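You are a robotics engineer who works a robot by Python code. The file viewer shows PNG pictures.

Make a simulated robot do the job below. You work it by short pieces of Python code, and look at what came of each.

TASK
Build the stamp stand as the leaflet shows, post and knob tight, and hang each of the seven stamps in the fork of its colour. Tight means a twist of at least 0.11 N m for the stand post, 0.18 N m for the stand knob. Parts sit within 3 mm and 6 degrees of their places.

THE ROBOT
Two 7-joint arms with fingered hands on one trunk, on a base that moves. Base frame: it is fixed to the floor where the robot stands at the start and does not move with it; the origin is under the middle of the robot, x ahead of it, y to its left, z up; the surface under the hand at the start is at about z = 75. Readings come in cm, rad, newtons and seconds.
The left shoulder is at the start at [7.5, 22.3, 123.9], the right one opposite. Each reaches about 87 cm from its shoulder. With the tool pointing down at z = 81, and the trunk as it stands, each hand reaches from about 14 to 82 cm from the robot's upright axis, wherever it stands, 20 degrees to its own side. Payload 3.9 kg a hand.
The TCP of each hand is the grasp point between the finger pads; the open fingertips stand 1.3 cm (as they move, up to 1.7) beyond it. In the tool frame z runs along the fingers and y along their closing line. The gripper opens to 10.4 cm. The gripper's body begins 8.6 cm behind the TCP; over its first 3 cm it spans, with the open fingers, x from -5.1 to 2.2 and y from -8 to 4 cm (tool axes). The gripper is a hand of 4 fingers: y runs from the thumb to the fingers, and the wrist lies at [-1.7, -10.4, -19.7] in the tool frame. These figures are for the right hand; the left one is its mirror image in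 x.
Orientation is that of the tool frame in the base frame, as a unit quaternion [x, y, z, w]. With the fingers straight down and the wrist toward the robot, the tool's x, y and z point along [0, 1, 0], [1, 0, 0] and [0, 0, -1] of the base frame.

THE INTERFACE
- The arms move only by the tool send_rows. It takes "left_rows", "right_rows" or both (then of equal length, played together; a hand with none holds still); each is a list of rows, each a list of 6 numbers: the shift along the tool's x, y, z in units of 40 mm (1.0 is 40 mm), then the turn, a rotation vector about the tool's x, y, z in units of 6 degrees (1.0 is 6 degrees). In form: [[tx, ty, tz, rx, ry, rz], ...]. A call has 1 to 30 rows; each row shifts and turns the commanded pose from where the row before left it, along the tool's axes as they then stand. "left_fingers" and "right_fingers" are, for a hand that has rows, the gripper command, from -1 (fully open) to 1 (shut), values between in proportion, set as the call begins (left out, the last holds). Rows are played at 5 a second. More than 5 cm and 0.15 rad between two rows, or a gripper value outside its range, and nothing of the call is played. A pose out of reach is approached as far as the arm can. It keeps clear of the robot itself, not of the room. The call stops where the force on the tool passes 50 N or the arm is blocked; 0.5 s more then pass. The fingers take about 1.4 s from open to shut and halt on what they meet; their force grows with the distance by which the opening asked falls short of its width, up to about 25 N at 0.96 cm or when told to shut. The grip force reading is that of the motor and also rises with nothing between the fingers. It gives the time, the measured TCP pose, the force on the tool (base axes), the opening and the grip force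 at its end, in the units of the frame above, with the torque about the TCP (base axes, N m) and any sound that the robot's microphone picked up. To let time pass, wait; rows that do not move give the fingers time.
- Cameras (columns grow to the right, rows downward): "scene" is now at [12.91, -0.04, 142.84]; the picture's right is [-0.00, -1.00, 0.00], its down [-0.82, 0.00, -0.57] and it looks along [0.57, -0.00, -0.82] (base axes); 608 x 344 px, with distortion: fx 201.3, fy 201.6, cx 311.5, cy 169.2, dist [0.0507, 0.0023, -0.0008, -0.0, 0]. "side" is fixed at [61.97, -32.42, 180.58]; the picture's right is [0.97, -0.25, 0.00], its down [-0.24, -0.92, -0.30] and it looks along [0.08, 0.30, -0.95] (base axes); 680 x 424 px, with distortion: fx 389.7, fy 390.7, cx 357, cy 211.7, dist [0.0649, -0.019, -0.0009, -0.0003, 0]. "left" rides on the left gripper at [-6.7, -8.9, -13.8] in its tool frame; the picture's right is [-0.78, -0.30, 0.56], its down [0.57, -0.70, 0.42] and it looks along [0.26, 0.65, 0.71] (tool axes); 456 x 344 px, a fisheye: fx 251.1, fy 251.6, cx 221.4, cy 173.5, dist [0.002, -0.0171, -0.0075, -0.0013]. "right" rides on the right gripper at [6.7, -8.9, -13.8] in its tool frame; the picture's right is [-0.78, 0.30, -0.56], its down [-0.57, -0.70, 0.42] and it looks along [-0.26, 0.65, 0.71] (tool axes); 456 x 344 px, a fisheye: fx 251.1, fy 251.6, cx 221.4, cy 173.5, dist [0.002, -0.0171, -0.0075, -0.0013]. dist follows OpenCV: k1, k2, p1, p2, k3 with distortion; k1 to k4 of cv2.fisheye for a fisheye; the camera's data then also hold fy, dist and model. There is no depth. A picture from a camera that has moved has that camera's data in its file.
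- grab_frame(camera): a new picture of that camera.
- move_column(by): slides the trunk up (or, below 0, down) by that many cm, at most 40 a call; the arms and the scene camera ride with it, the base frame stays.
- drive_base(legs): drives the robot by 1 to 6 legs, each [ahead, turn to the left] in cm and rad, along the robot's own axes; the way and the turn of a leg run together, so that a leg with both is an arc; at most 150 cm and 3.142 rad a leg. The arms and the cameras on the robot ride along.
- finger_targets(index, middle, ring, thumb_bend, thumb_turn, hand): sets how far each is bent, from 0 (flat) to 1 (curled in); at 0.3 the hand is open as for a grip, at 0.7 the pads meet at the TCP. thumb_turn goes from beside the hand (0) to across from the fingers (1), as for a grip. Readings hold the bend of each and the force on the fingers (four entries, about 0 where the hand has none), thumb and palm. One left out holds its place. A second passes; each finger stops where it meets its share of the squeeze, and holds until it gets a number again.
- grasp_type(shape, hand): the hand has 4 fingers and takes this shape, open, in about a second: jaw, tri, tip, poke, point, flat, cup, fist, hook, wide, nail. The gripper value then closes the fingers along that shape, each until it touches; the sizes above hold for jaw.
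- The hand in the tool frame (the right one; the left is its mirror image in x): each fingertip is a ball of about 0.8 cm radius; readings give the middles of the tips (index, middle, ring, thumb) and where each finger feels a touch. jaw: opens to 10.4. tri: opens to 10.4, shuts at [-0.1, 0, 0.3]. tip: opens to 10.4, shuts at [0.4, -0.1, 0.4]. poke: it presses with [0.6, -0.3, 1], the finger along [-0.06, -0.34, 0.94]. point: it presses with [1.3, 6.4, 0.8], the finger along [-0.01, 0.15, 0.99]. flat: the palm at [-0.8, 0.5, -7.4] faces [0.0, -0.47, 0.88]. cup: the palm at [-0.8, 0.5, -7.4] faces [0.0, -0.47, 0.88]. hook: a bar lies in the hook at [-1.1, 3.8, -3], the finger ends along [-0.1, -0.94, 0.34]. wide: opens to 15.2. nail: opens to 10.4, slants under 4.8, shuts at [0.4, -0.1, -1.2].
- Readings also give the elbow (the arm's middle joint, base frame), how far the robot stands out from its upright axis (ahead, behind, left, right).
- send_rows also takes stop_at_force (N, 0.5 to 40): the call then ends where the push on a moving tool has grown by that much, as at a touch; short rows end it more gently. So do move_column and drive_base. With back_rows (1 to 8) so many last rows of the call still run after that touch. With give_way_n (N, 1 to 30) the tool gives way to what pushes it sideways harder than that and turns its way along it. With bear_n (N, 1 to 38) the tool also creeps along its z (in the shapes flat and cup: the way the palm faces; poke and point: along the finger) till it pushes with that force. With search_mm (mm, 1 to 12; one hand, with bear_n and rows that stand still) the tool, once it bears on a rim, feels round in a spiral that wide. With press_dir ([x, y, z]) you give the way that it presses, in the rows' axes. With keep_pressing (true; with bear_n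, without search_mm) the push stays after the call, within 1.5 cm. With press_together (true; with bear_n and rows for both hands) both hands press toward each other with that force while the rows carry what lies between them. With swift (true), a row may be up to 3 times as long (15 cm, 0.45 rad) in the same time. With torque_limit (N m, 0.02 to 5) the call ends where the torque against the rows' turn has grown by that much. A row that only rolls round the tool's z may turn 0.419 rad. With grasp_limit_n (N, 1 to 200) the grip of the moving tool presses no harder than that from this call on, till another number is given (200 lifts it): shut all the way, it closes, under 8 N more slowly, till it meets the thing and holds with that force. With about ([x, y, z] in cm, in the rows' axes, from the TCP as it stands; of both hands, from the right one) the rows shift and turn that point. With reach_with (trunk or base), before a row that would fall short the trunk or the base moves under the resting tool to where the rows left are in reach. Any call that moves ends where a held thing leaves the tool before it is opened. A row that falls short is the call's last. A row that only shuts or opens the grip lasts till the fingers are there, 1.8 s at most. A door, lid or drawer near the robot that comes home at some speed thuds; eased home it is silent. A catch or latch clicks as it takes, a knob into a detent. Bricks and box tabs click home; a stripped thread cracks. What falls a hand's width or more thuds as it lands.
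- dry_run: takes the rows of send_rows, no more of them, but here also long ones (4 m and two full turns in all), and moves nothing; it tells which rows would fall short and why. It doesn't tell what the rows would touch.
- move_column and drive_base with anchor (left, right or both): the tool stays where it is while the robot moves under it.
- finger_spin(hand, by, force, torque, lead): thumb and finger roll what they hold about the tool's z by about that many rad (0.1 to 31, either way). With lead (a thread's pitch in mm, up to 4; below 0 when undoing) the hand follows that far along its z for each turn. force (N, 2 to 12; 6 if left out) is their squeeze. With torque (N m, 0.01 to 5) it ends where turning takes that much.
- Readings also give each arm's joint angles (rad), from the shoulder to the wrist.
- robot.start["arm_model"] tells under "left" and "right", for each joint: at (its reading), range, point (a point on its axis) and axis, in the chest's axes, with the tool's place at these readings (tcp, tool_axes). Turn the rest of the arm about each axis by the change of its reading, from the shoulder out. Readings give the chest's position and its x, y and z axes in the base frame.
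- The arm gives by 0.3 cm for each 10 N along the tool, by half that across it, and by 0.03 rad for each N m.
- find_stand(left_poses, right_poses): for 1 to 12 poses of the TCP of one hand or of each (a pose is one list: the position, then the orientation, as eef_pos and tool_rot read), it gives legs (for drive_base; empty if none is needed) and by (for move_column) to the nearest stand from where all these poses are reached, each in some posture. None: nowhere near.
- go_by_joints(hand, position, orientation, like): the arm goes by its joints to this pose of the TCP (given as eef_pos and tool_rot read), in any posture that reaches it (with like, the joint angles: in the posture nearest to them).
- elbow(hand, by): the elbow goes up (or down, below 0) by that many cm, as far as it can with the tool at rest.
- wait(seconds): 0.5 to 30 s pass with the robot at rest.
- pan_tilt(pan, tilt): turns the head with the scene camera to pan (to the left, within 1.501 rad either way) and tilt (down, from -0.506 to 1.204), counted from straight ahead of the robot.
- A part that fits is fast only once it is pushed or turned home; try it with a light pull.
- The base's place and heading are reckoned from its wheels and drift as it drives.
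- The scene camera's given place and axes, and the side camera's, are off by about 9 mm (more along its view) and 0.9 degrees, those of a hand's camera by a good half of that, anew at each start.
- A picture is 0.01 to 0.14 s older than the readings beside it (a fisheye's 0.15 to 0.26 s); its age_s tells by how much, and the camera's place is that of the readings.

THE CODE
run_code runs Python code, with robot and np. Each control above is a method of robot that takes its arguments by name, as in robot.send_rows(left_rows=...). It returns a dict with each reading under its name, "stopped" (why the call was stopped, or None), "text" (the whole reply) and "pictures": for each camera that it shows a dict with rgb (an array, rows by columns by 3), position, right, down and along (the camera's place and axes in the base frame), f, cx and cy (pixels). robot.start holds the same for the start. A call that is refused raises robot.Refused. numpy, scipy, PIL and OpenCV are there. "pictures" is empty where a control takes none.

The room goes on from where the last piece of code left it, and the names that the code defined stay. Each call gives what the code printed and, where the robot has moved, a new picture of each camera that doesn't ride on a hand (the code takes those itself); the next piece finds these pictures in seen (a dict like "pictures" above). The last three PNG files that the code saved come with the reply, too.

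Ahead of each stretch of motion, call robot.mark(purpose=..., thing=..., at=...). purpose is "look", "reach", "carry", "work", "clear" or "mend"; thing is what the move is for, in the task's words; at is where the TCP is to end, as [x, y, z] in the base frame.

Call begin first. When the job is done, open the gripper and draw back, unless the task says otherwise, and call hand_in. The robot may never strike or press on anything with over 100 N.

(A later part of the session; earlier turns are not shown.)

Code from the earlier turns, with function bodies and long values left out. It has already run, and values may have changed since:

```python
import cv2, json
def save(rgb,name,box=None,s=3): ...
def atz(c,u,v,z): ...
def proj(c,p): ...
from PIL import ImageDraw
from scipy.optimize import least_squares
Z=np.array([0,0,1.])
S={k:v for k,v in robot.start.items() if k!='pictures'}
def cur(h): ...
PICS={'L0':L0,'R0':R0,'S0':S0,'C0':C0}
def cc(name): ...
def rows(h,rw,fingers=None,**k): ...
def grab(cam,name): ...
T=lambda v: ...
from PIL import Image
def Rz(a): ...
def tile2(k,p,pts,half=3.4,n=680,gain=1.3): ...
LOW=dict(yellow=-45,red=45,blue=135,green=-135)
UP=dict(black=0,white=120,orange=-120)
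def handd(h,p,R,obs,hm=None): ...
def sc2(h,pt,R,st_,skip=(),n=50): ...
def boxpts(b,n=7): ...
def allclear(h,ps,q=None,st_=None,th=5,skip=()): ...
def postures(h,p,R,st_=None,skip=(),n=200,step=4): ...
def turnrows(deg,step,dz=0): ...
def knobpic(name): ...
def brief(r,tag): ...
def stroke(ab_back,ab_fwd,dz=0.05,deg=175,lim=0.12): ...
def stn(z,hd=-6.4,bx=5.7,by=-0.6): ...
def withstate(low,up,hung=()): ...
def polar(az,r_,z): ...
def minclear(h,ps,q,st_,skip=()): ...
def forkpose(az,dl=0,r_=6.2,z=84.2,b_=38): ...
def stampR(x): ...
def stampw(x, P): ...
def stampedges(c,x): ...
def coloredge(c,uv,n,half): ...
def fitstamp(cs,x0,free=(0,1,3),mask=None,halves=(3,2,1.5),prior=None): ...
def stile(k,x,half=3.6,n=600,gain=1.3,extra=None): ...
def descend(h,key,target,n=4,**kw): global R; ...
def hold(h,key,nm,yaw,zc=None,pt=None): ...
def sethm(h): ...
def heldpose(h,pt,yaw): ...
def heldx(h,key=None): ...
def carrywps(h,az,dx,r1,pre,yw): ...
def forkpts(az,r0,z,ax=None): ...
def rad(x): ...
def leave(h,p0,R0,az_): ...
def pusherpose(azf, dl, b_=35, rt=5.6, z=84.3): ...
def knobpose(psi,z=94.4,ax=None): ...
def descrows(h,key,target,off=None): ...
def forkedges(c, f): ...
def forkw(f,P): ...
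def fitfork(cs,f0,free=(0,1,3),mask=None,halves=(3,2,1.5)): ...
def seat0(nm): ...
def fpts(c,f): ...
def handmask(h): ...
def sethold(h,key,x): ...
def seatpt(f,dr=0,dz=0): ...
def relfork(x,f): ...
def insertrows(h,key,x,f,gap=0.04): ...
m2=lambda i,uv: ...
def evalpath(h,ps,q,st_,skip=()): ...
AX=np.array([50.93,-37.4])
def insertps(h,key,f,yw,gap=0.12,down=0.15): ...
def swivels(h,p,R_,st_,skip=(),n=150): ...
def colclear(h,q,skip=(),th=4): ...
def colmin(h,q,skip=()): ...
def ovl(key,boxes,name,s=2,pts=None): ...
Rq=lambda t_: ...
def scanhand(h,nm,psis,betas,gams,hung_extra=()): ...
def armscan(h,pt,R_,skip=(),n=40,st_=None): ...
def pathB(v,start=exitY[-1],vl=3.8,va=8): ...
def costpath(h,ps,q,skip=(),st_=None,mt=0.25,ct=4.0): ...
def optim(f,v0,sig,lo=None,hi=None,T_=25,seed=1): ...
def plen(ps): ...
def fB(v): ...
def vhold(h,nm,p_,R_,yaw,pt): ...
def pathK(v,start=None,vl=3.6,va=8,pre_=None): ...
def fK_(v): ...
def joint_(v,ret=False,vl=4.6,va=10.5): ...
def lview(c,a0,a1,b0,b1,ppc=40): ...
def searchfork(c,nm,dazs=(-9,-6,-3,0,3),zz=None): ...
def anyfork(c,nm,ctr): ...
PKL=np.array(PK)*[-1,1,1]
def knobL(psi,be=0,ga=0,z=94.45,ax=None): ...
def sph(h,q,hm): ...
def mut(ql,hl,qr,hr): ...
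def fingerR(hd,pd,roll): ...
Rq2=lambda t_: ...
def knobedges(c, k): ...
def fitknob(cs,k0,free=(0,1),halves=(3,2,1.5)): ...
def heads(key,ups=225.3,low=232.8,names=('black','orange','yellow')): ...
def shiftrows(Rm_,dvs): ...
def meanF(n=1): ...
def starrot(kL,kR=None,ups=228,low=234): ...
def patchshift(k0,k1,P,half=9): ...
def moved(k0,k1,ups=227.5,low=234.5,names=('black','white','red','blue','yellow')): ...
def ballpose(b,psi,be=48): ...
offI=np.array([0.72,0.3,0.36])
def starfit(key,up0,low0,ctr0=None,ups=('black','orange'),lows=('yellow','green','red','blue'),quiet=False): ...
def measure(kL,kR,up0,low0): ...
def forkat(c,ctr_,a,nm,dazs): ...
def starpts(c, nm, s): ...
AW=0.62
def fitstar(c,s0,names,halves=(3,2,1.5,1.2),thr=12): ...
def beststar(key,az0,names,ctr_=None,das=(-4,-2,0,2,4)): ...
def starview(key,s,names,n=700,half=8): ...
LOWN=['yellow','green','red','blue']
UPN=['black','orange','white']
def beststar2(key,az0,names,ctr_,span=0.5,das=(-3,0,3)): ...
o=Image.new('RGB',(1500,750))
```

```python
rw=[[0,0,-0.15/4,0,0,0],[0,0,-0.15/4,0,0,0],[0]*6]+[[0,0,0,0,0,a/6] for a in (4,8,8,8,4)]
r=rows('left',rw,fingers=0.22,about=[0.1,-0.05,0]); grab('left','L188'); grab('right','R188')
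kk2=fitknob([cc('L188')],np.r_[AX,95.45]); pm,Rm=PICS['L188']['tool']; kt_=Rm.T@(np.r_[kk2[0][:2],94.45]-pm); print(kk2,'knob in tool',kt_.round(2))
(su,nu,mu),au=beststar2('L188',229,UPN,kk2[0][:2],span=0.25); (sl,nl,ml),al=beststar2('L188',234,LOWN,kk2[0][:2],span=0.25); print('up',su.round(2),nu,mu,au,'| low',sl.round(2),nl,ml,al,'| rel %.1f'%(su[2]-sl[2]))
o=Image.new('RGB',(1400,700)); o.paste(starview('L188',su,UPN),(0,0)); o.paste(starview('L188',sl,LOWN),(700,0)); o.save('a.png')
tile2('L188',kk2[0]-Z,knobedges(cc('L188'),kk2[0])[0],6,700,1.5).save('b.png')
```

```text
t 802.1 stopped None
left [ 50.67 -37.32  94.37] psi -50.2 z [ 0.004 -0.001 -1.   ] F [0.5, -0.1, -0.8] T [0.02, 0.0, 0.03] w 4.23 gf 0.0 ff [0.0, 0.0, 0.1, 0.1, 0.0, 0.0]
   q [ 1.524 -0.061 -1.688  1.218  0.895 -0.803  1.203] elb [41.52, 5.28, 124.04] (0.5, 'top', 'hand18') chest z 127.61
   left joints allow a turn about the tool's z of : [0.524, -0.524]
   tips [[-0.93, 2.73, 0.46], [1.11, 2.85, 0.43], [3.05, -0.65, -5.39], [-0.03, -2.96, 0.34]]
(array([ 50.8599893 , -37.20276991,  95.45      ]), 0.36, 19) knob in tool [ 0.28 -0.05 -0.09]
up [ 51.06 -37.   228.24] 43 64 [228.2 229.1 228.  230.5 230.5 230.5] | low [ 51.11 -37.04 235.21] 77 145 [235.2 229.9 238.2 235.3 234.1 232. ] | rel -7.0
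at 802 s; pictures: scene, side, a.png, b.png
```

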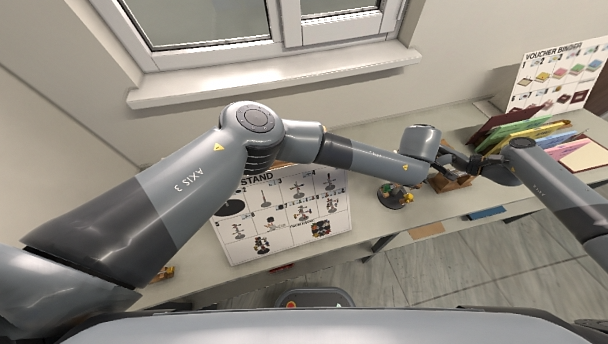

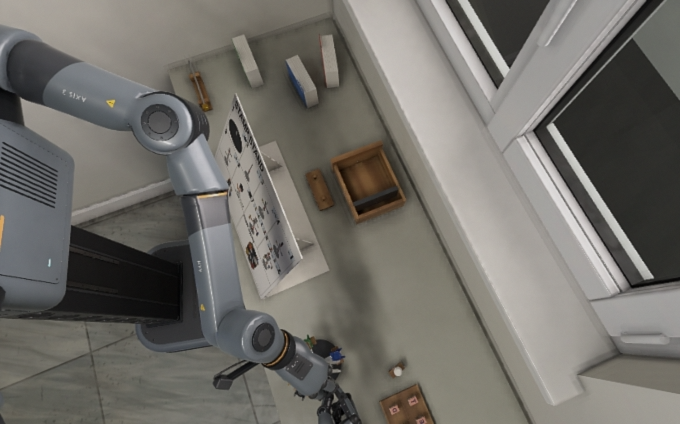

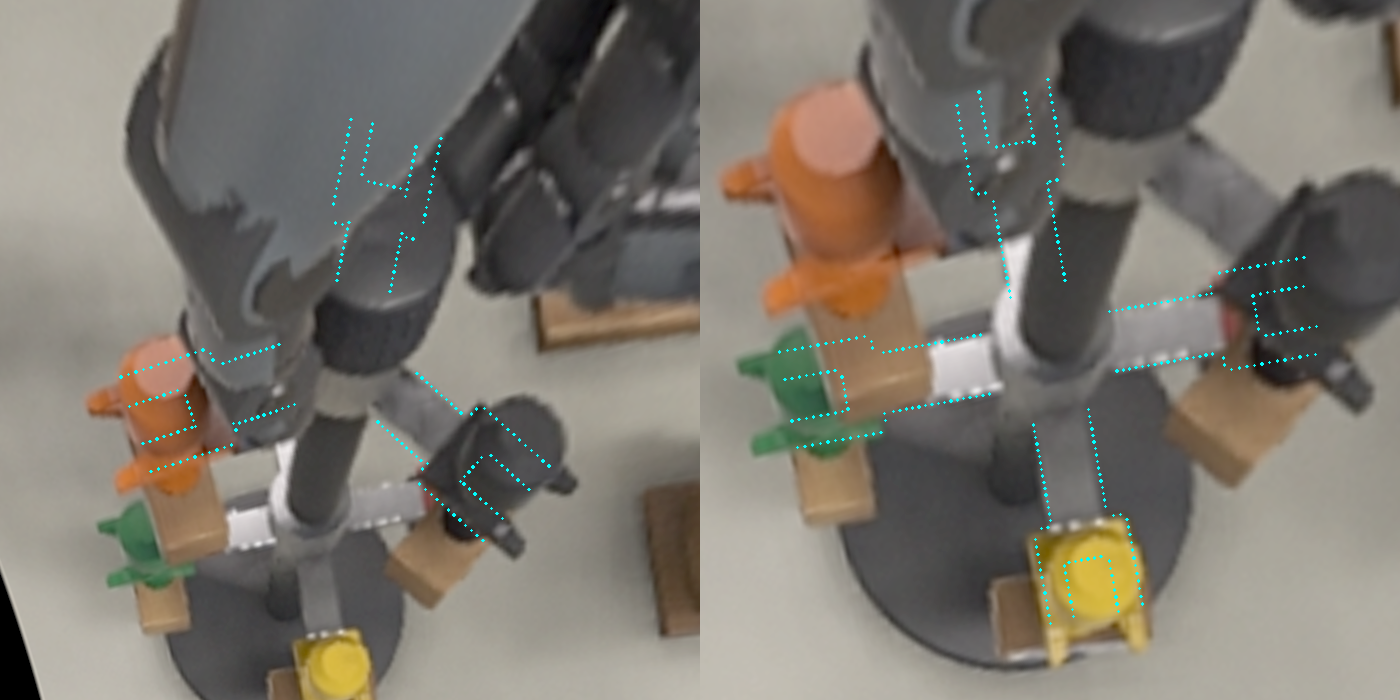

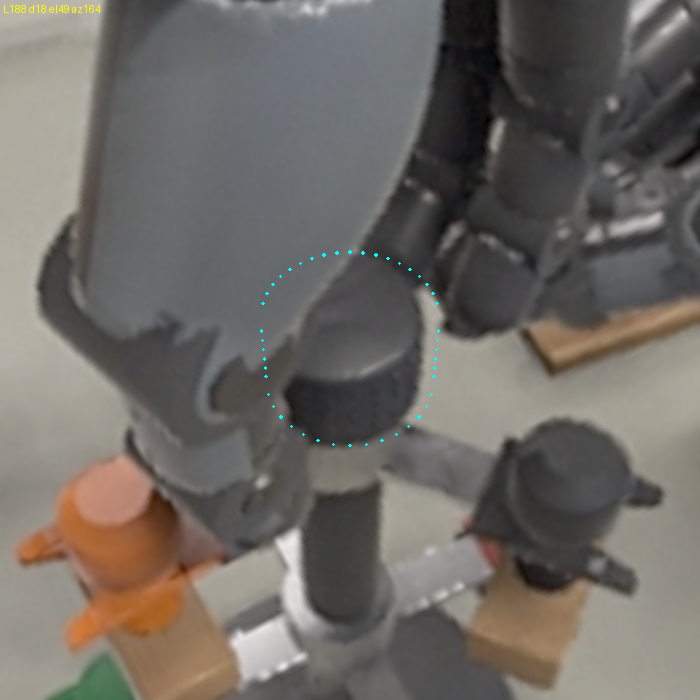

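```python
import inspect
print(cur('left'),cur('right'))
```

```text
(array([ 50.67, -37.32,  94.37]), array([[ 0.76860804,  0.63970457,  0.00444353],
       [ 0.63971257, -0.76861405, -0.00052041],
       [ 0.00308245,  0.00324258, -0.99998999]])) (array([ 54.44, -40.89,  91.66]), array([[-0.00121394,  0.999999  , -0.00072656],
       [ 0.47251314,  0.00121394,  0.88132279],
       [ 0.88132279,  0.00072656, -0.47251414]]))
at 802 s; pictures: none, as the robot has not moved
```

```python
cL=grab('left','L189'); cR=grab('right','R189'); cS=grab('side','S189'); cC=grab('scene','C189')
save(cL['rgb'],'a.png',s=2); save(cR['rgb'],'b.png',s=2); save(cS['rgb'],'c.png',s=2)
print(S['left_fingertips'],S['right_fingertips'],PKL,AX)
```

```text
[[-0.93, 2.73, 0.46], [1.11, 2.85, 0.43], [3.05, -0.65, -5.39], [-0.03, -2.96, 0.34]] [[0.7, -0.14, 0.21], [-1.16, -0.22, -5.68], [-2.96, -0.41, -6.41], [-0.24, -0.33, 0.1]] [-0.44 -0.06  0.35] [ 50.93 -37.3 ]
at 802 s; pictures: a.png, b.png, c.png
```

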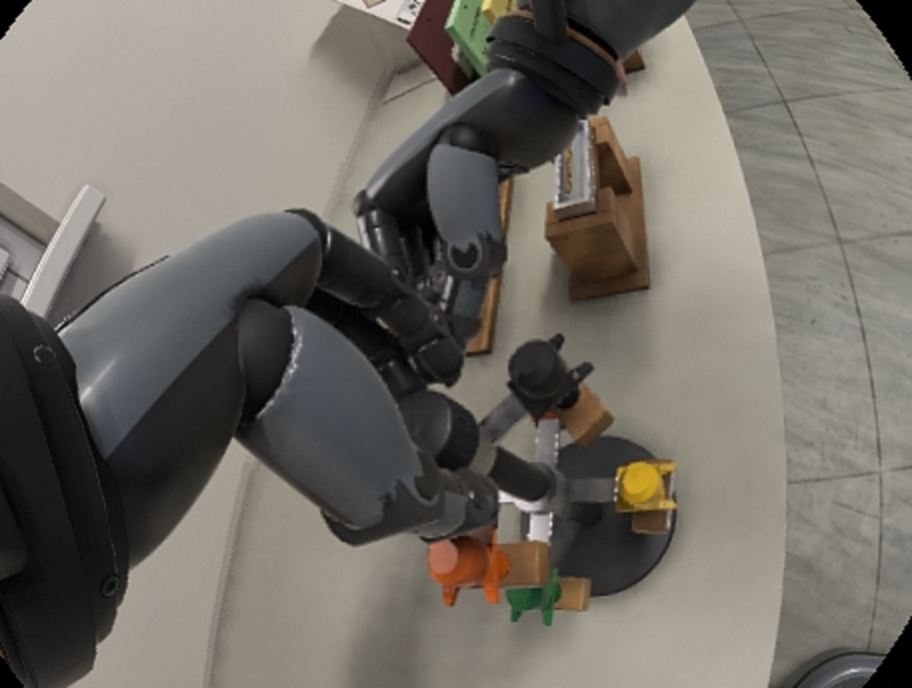

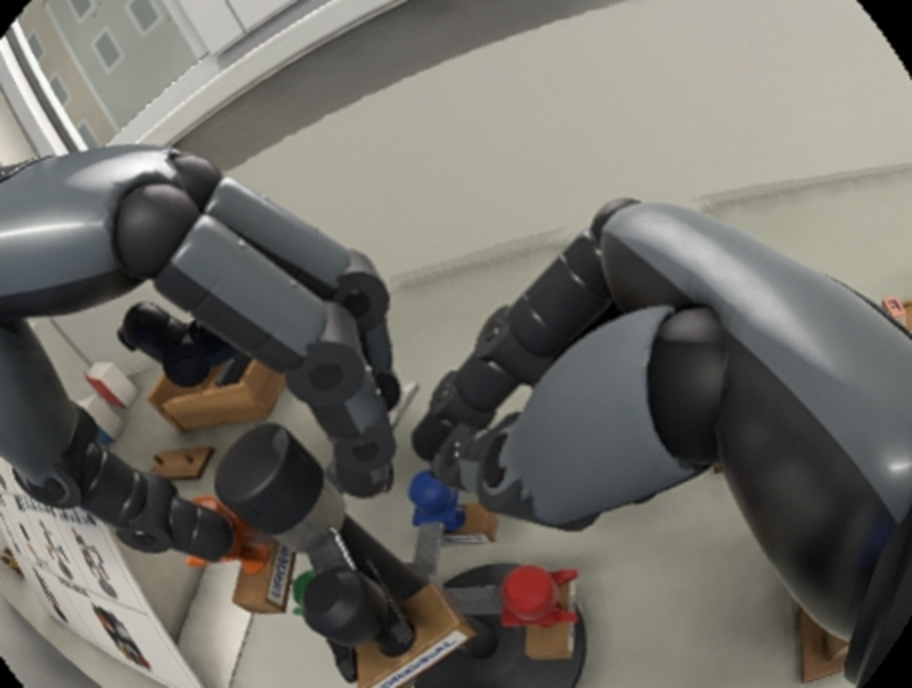

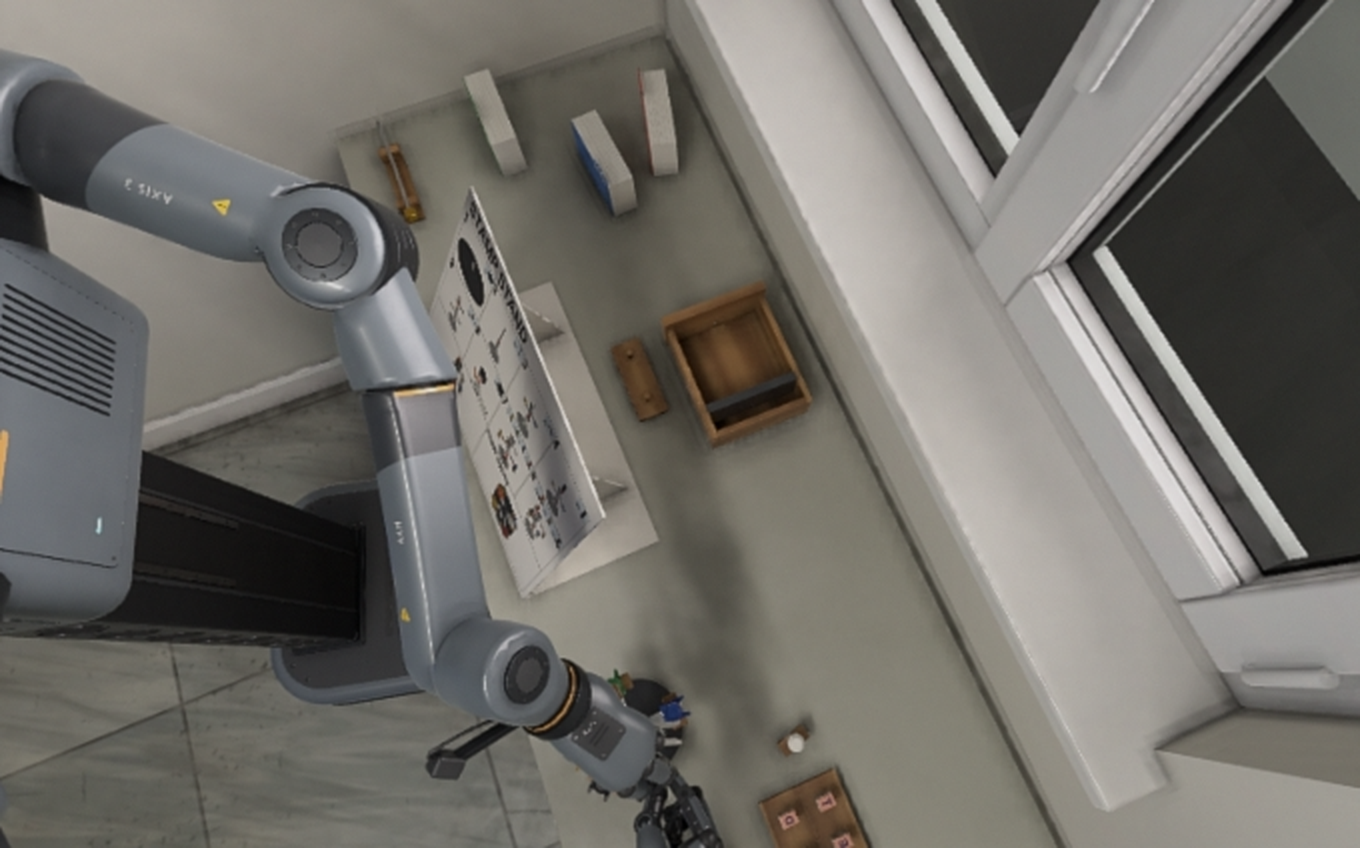

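```python
pm,Rm=cur('left')
for key in('L189','R189'):
    c=cc(key)
    for k0 in ([51.05,-37.05,95.4],[50.8,-37.3,95.4],[51.0,-36.6,95.4]):
        k,e,n=fitknob([c],k0); print(key,k.round(2),e,n,'in tool',(Rm.T@(np.r_[k[:2],94.45]-pm)).round(2))
def kview(key,k,n=600,half=3.5):
    c=cc(key); uv0=np.array(proj(c,np.array([k]))).reshape(-1); s=6; x0,y0=int(uv0[0]-50),int(uv0[1]-45)
    im=Image.fromarray((255*(c['rgb']/255.)**(1/1.6)).astype(np.uint8)).crop((x0,y0,x0+100,y0+100)).resize((100*s,100*s),Image.BICUBIC); D_=ImageDraw.Draw(im)
    P,_=knobedges(c,np.array(k,float))
    for u in proj(c,P): D_.ellipse([(u[0]-x0+.5)*s-1.5,(u[1]-y0+.5)*s-1.5,(u[0]-x0+.5)*s+1.5,(u[1]-y0+.5)*s+1.5],fill=(0,255,255))
    return im
kL_=fitknob([cc('L189')],[51.05,-37.05,95.4])[0]; kR_=fitknob([cc('R189')],[51.0,-36.6,95.4])[0]
W=Image.new('RGB',(1200,600)); W.paste(kview('L189',kL_),(0,0)); W.paste(kview('R189',kR_),(600,0)); W.save('a.png')
```

```text
L189 [ 50.94 -36.98  95.4 ] 0.22 25 in tool [ 0.42 -0.09 -0.08]
L189 [ 50.89 -37.22  95.4 ] 0.33 19 in tool [ 0.24  0.06 -0.08]
L189 [ 50.9 -36.4  95.4] 0.47 12 in tool [ 0.77 -0.56 -0.08]
R189 [ 50.9  -36.82  95.4 ] 0.63 46 in tool [ 0.49 -0.24 -0.08]
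R189 [ 50.88 -36.85  95.4 ] 0.45 39 in tool [ 0.46 -0.23 -0.08]
R189 [ 50.9  -36.82  95.4 ] 0.64 46 in tool [ 0.49 -0.24 -0.08]
at 802 s; pictures: a.png
```

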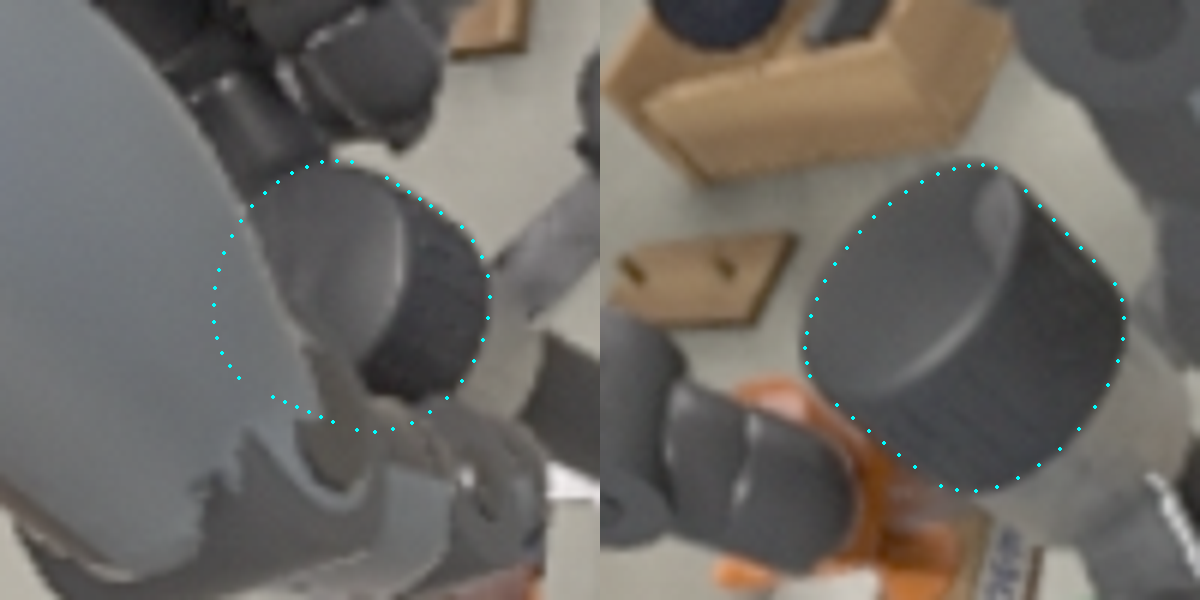

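```python
pm,Rm=cur('left'); kk=np.array([50.93,-36.96,94.45])
tgt=kk-Rm@np.array([0.1,-0.1,0.35]); dv=tgt-pm; print(tgt.round(2),dv.round(2))
robot.mark(purpose='mend',thing='stand knob (ease it so the upper star can be set to the leaflet angle)',at=[float(x) for x in tgt])
rw=shiftrows(Rm,[dv*0.6,dv*0.4])+[[0]*6]*4
r=rows('left',rw,fingers=1.0,grasp_limit_n=25)
print(r['text'][-900:])
cL=grab('left','L190'); cR=grab('right','R190')
save(cL['rgb'],'a.png',s=2); save(cR['rgb'],'b.png',s=2)
```

```text
[ 50.92 -37.1   94.8 ] [0.25 0.22 0.43]
t 803.8 stopped None
left [ 50.97 -37.09  94.65] psi -50.0 z [ 0.006  0.    -1.   ] F [-0.4, 0.6, -0.4] T [-0.02, 0.03, 0.01] w 2.17 gf 17.5 ff [5.7, 6.5, 0.1, 0.0, 12.8, 0.1]
   q [ 1.527 -0.047 -1.682  1.232  0.899 -0.808  1.199] elb [41.89, 5.55, 124.39] (0.8, 'top', 'hand14') chest z 127.61
   left_mean force : [-0.11, 0.17, 0.48]
   left_touch : [[-0.48, 1.1, 0.4], [0.82, 1.29, 0.31], None, [0.01, -1.51, 0.35]]
   right_mean force : [0.11, 0.17, -0.36]
   left joints allow a turn about the tool's z of : [0.524, -0.524]
   tips [[-0.84, 1.67, 0.43], [1.15, 1.66, 0.4], [3.03, -0.77, -5.68], [0.03, -2.11, 0.29]]
s: [54.44, -40.87, 91.66]
right_tool_rot: [0.606, 0.607, 0.363, -0.363]
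right_ft_force: [-0.4, 0.5, 0.6]
right_mean force: [0.11, 0.17, -0.36]
right_wrist_torque: [0.01, -0.01, 0.01]
right_grip_width: 0.04
right_grip_force: 7.4
right_shape: tip
right_bend: [0.72, 1.0, 1.0, 0.7, 1.0]
right_finger forces: [0.1, 0.0, 0.0, 0.0, 0.0, 0.1]
right_fingertips: [[0.7, -0.14, 0.21], [-1.16, -0.22, -5.68], [-2.96, -0.41, -6.41], [-0.24, -0.33, 0.1]]
right_joint angles: [0.138, 1.052, -0.239, 1.312, 2.327, -1.014, -0.311]
right_elbow: [13.85, -48.56, 113.03]
left joints allow a turn about the tool's z of: [0.524, -0.524]
trunk travel left (down, up): [-72.9, 21.1]
robot x, y, heading: [5.69, -0.59, -0.113]
stands out: [58.3, 24.3, 30.0, 59.5]
chest position: [5.63, -0.59, 127.61]
chest axes: [[0.9938, -0.1108, -0.0001], [0.1108, 0.9938, 0.0001], [0.0001, -0.0001, 1.0]]
head pan, tilt: [-0.005, 0.969]
at 804 s; pictures: scene, side, a.png, b.png
```

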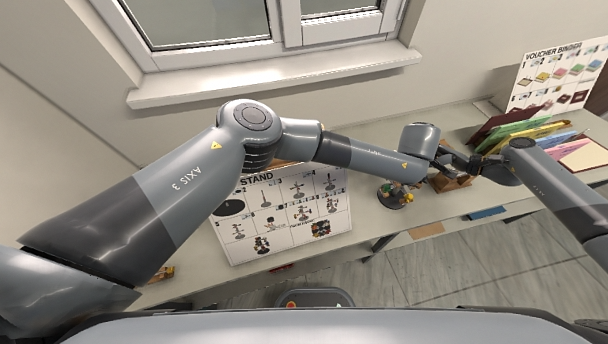

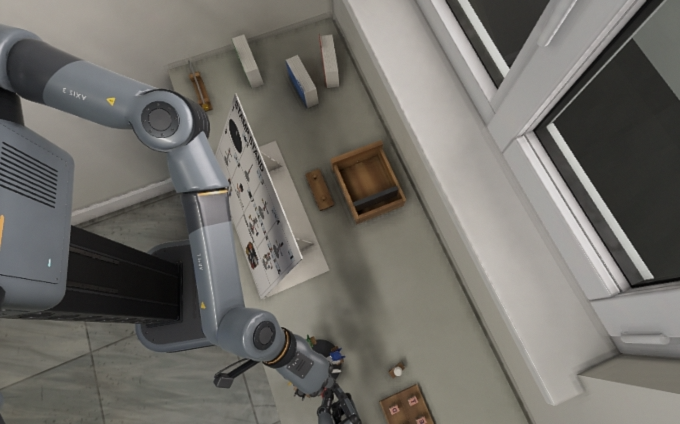

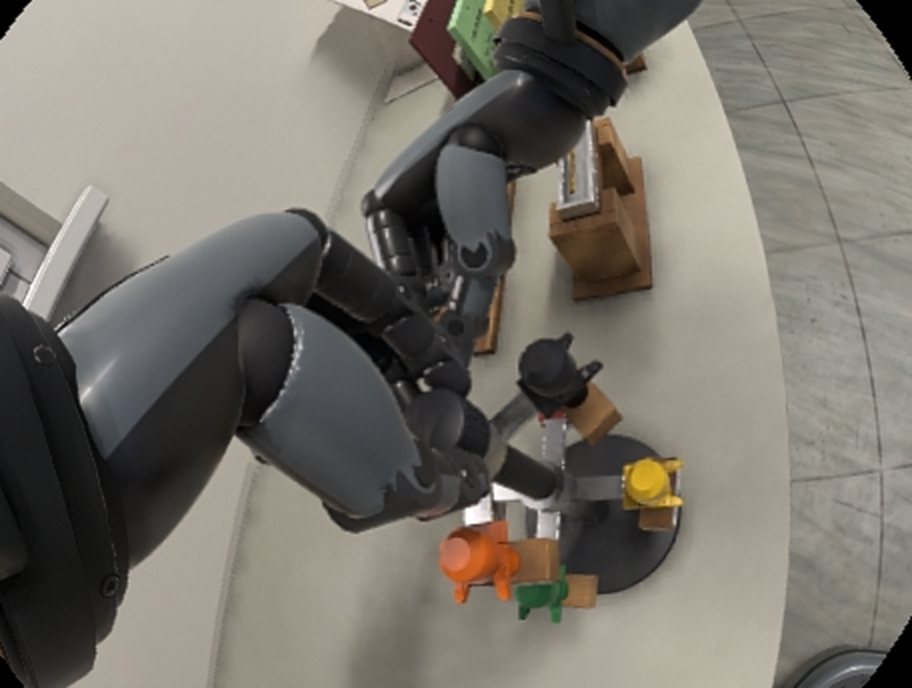

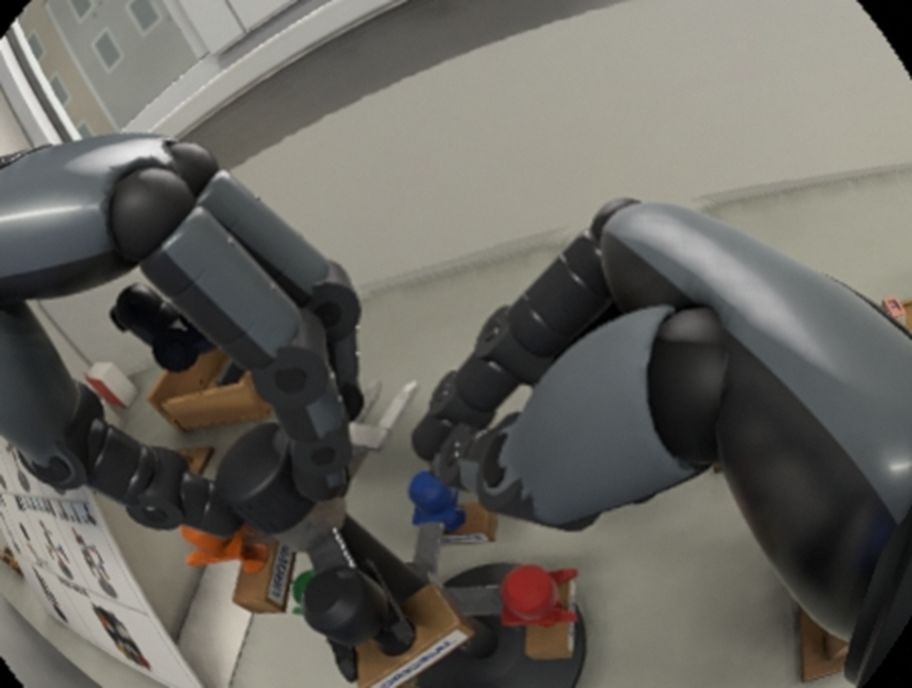

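```python
robot.mark(purpose='mend',thing='stand knob (ease slightly)',at=[50.97,-37.09,94.5])
r=rows('left',[[0]*6]*2+[[0,0,0,0,0,-0.5]]*6+[[0]*6]*2,bear_n=10,keep_pressing=True,about=[0.1,-0.1,0],torque_limit=0.32)
cL=grab('left','L191'); cR=grab('right','R191')
save(cR['rgb'],'b.png',s=2)
moved('R190','R191')
```

```text
t 806.6 stopped None
left [ 51.12 -37.02  94.71] psi -32.5 z [ 0.002 -0.004 -1.   ] F [-0.4, 2.4, 8.3] T [0.03, 0.04, -0.07] w 2.02 gf 25.1 ff [13.6, 12.9, 0.0, 0.0, 25.2, 0.0]
   q [ 1.501 -0.131 -1.656  1.168  0.819 -1.018  1.478] elb [40.54, 3.92, 123.32] (0.6, 'top', 'hand18') chest z 127.64
   left_mean force : [-0.37, 1.17, 10.41]
   left_still pressing with : 10
   left_touch : [[-0.52, 1.31, 0.31], [0.83, 1.25, 0.2], None, [-0.27, -1.48, 0.14]]
   right_mean force : [0.39, 0.16, 0.07]
   left joints allow a turn about the tool's z of : [0.873, -0.175]
   tips [[-0.86, 1.59, 0.34], [1.11, 1.61, 0.34], [2.98, -0.37, -6.48], [-0.12, -1.92, 0.19]]
   black shift [ 0.238 -0.287] radial 0.05  turn 4.8 deg
   white shift [0.005 0.039] radial -0.00  turn 0.5 deg
   red shift [ 0.01 -0.14] radial 0.14  turn -0.1 deg
   blue shift [-0.067 -0.247] radial -0.11  turn -2.5 deg
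   yellow shift [-0.001 -0.001] radial 0.00  turn 0.0 deg
at 807 s; pictures: scene, side, b.png
```

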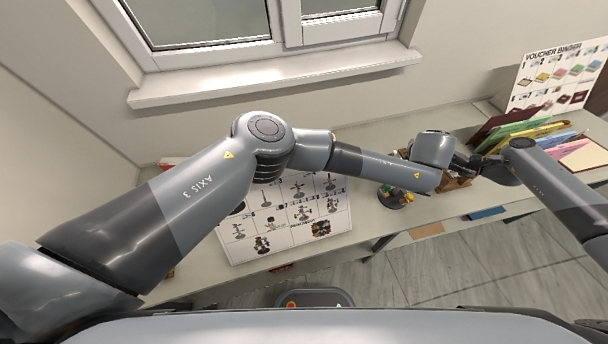

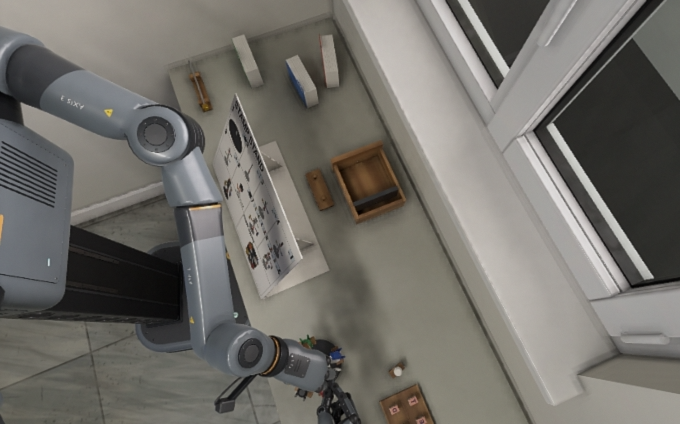

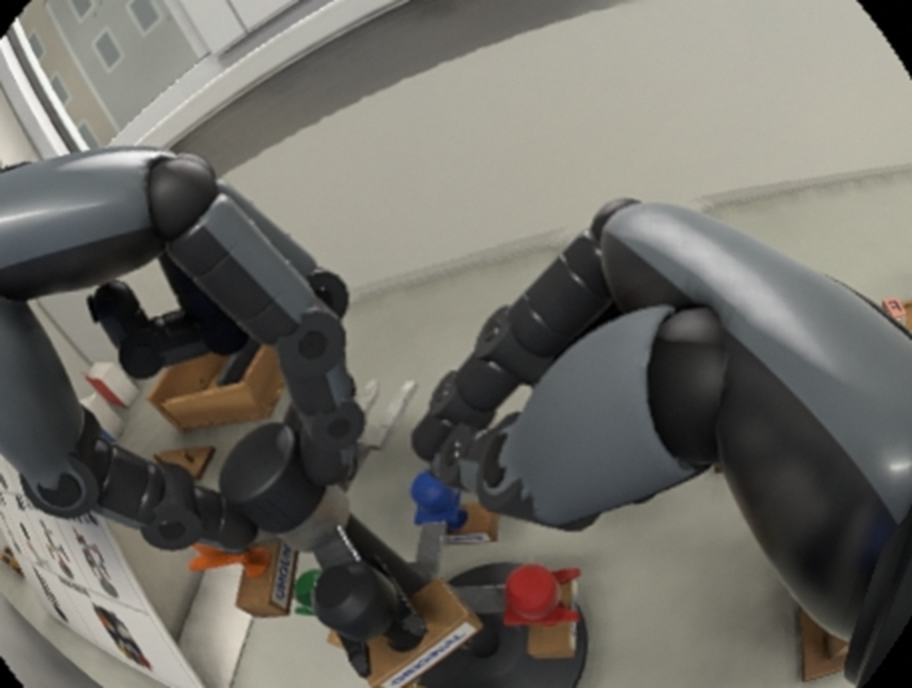

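```python
print(UP,LOW)
UPN=('black','orange','white'); 
for key in ('L189','L190','L191','R189','R190','R191'):
    ctr=(50.95,-37.0) if key[0]=='L' else (50.9,-36.7)
    try:
        u=beststar2(key,230,UPN if key[0]=='R' else ('black','orange'),ctr,span=0.25); l=beststar2(key,234.5,LOWN,ctr,span=0.25)
        print(key,'up',u[0][0].round(2),round(u[0][1],1),u[1],'low',l[0][0].round(2),round(l[0][1],1),l[1])
    except Exception as e: print(key,e)
save(cc('L191')['rgb'],'a.png',s=2)
```

```text
{'black': 0, 'white': 120, 'orange': -120} {'yellow': -45, 'red': 45, 'blue': 135, 'green': -135}
L189 up [ 51.07 -36.92 229.29] 40 [229.3 230.6 229.  229.  228.8 230.6] low [ 51.08 -36.91 235.25] 73 [235.3 233.6 238.1 234.5 235.3 238. ]
L190 up [ 51.07 -36.88 230.68] 47 [230.7 230.3 227.9 230.6 230.6 229.7] low [ 51.17 -36.97 233.79] 86 [233.8 235.2 234.  234.1 236.  236.1]
L191 up [ 51.14 -36.8  233.16] 53 [233.2 233.1 233.  232.8 229.2 235. ] low [ 51.17 -36.8  235.58] 87 [235.6 233.6 236.1 235.8 236.3 233.5]
R189 up [ 50.89 -36.66 229.82] 53 [229.8 229.8 229.9 229.7 232.1 232.5] low [ 50.92 -36.62 234.2 ] 74 [234.2 233.  235.1 233.3 235.7 235.8]
R190 up [ 50.92 -36.61 230.24] 64 [230.2 230.2 230.8 230.9 229.5 229.6] low [ 50.92 -36.6  234.22] 81 [234.2 234.1 234.  233.3 234.8 233.3]
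R191 up [ 50.99 -36.74 232.84] 54 [232.8 233.1 232.9 231.1 232.1 232.1] low [ 51.11 -36.55 232.13] 79 [232.1 232.2 232.  232.4 232.7 232.8]
at 807 s; pictures: a.png
```

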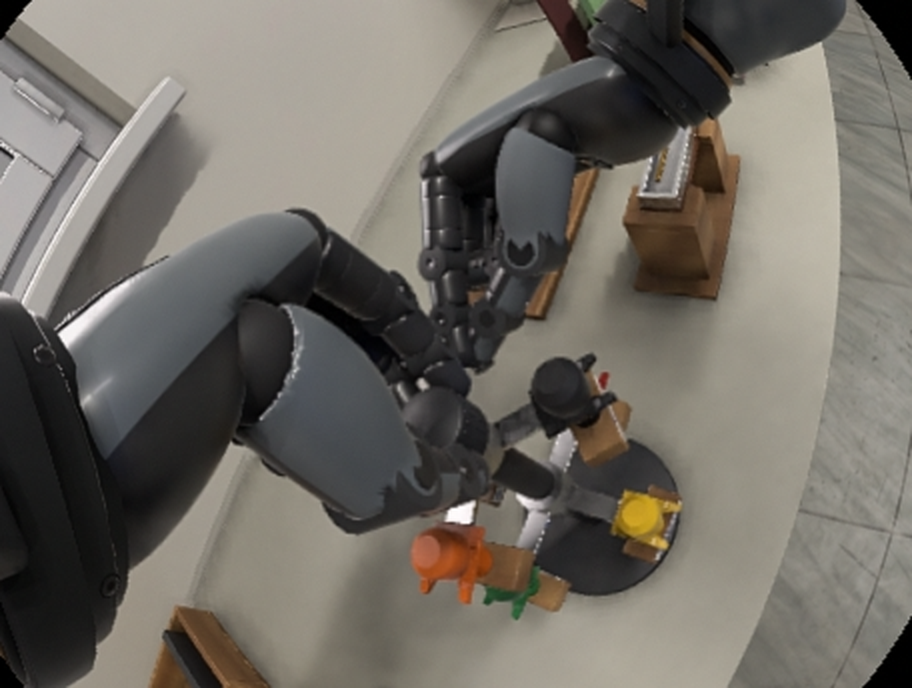

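```python
pr,Rr=cur('right'); b=pr+Rr@offI; print('ball',b.round(2),offI)
ctr=np.array([51.1,-36.85]); v=Rz(353)[:2,:2].T@(b[:2]-ctr); print('ball in fork frame (radial, tangential)',v.round(2))
ctr=np.array([50.99,-36.7]); v=Rz(353)[:2,:2].T@(b[:2]-ctr); print('by right cam',v.round(2))
print(mut(np.array(S['left_joint angles']),'left',np.array(S['right_joint angles']),'right') if False else '')
im=starview('R191',[50.99,-36.74,232.84],('black','orange','white')); im.save('a.png')
```

```text
ball [ 54.78 -40.25  92.2 ] [0.72 0.3  0.36]
ball in fork frame (radial, tangential) [ 4.07 -2.93]
by right cam [ 4.19 -3.06]
at 807 s; pictures: a.png
```

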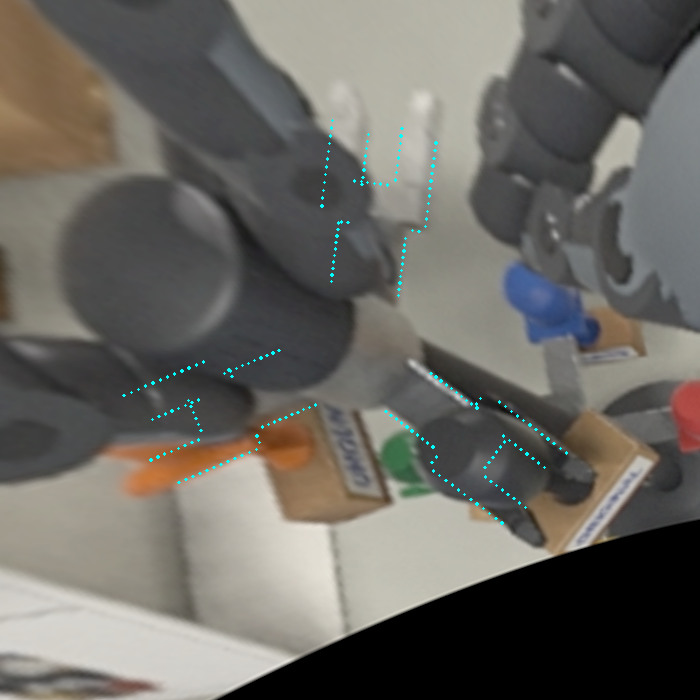

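```python
pr,Rr=cur('right'); d=Rz(83)[:,0]
robot.mark(purpose='mend',thing='upper star (steady it at the leaflet angle)',at=[float(x) for x in pr+d*1.35])
r=rows('right',shiftrows(Rr,[d*0.4,d*0.35]+[d*0.1]*6)+[[0]*6]*2,stop_at_force=3.0)
cL=grab('left','L192'); cR=grab('right','R192')
for key in ('L192','R192'):
    ctr=(51.1,-36.85) if key[0]=='L' else (50.95,-36.65)
    u=beststar2(key,234,UPN if key[0]=='R' else ('black','orange'),ctr,span=0.25); l=beststar2(key,234.5,LOWN,ctr,span=0.25)
    print(key,'up',u[0][0].round(2),round(u[0][1],1),u[1],'low',l[0][0].round(2),round(l[0][1],1),l[1])
moved('L191','L192',ups=233,names=('black','orange','yellow','green'))
starview('R192',u[0][0],('black','orange','white')).save('a.png')
```

```text
t 808.8 stopped None
right [ 54.63 -39.68  91.75] psi 0.1 z [-0.001  0.881 -0.473] F [-0.7, -1.9, -0.3] T [-0.01, 0.03, -0.05] w 0.04 gf 6.6 ff [0.1, 0.0, 0.0, 0.1, 0.0, 0.0]
   q [ 0.124  1.054 -0.244  1.358  2.318 -0.979 -0.291] elb [13.53, -48.4, 113.01] (0.3, 'fork_white', 'hand17') chest z 127.64
   left_mean force : [-0.77, 3.6, 9.03]
   left_still pressing with : 10
   left_touch : [[-0.48, 1.33, 0.27], [0.78, 1.17, 0.29], None, [-0.15, -1.52, 0.2]]
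   right_mean force : [-0.07, -2.68, -0.7]
   right joints allow a turn about the tool's z of : [2.618, -0.873]
   tips [[0.7, -0.14, 0.21], [-1.16, -0.22, -5.68], [-2.96, -0.41, -6.41], [-0.19, -0.18, 0.14]]
L192 up [ 51.14 -36.84 234.84] 46 [234.8 235.  235.  234.9 234.2 230.9] low [ 51.17 -36.82 236.79] 106 [236.8 236.3 236.6 236.6 236.6 236.6]
R192 up [ 50.88 -36.49 234.57] 49 [234.6 234.9 233.7 235.6 235.5 236.8] low [ 51.06 -36.48 233.15] 79 [233.2 233.2 233.3 233.3 233.4 233.3]
   black shift [ 0.091 -0.113] radial 0.04  turn 1.8 deg
   orange shift [-0.099 -0.071] radial -0.03  turn 1.5 deg
   yellow shift [ 0.009 -0.05 ] radial -0.00  turn 0.5 deg
   green shift [-0.108 -0.136] radial -0.12  turn 1.4 deg
at 809 s; pictures: scene, side, a.png
```

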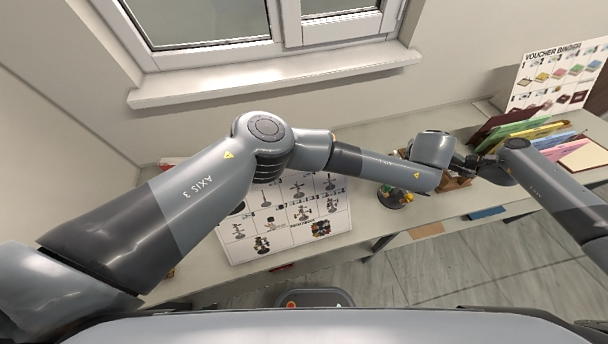

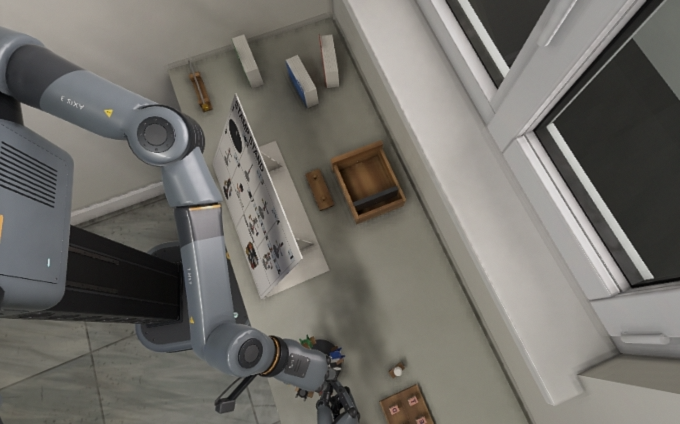

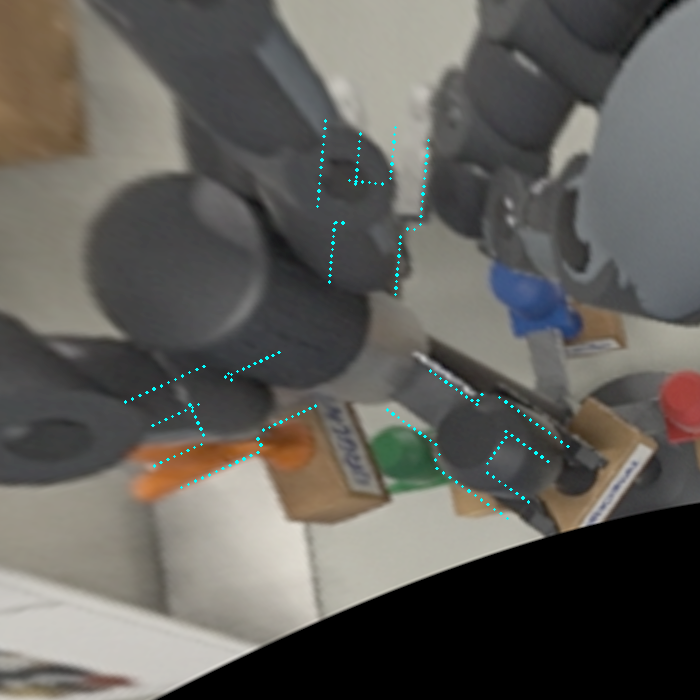

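```python
print(S['left_wrist_torque'])
robot.mark(purpose='work',thing='stand knob (tighten)',at=[51.1,-37.0,94.7])
T0=S['left_wrist_torque'][2]
r=rows('left',[[0,0,0,0,0,0.5]]*5+[[0,0,0,0,0,0.3]]*14+[[0]*6]*2,bear_n=10,keep_pressing=True,about=[0.1,-0.1,0],torque_limit=float(min(0.27-T0,0.34)))
print(S['right_ft_force'],S['right_eef_pos'])
cL=grab('left','L193'); cR=grab('right','R193')
for key in ('L193','R193'):
    ctr=(51.1,-36.85) if key[0]=='L' else (50.95,-36.55)
    u=beststar2(key,233,UPN if key[0]=='R' else ('black','orange'),ctr,span=0.25); l=beststar2(key,233.5,LOWN,ctr,span=0.25)
    print(key,'up',u[0][0].round(2),round(u[0][1],1),u[1],'low',l[0][0].round(2),round(l[0][1],1),l[1])
moved('R192','R193',ups=234,names=('black','orange','white','red','blue','green'))
save(cL['rgb'],'a.png',s=2); save(cR['rgb'],'b.png',s=2)
```

```text
[0.0, 0.0, -0.02]
t 814.8 stopped None
left [ 51.01 -37.08  94.61] psi -72.1 z [ 0.005 -0.007 -1.   ] F [-1.4, 4.8, 9.8] T [0.04, -0.02, 0.25] w 1.89 gf 25.4 ff [10.0, 19.4, 0.0, 0.0, 26.6, 0.1]
   q [ 1.511 -0.014 -1.642  1.196  1.168 -0.616  0.613] elb [42.25, 6.48, 124.31] (0.5, 'top', 'hand16') chest z 127.59
   left_mean force : [-0.99, 4.11, 9.93]
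   left_still pressing with : 10
   left_touch : [[-0.49, 1.19, 0.27], [0.85, 1.19, 0.31], None, [-0.01, -1.51, 0.24]]
   right_mean force : [-0.55, -4.14, -0.19]
   left joints allow a turn about the tool's z of : [0.175, -0.873]
   tips [[-0.8, 1.5, 0.24], [1.18, 1.49, 0.33], [2.98, -0.37, -6.48], [0.01, -2.09, 0.17]]
[0.4, -4.6, -1.1] [54.6, -39.73, 91.78]
L193 up [ 51.15 -37.02 233.83] 56 [233.8 233.8 233.6 233.6 233.8 233.8] low [ 51.1  -37.04 235.85] 106 [235.8 234.  235.8 236.  236.  235.8]
R193 up [ 50.97 -36.46 234.85] 61 [234.9 233.6 232.4 233.5 233.3 232.6] low [ 51.06 -36.58 233.  ] 79 [233.  232.9 232.9 235.2 235.1 232.7]
   black shift [-0.019  0.099] radial -0.07  turn -1.0 deg
   orange shift [ 1.114 -0.431] radial -0.85  turn -11.0 deg
   white shift [ 1.104 -0.146] radial 1.11  turn -0.4 deg
   red shift [-0.016  0.022] radial -0.02  turn -0.1 deg
   blue shift [0.014 0.104] radial 0.03  turn 1.1 deg
   green shift [-0.001  0.046] radial 0.05  turn -0.1 deg
at 815 s; pictures: scene, side, a.png, b.png
```

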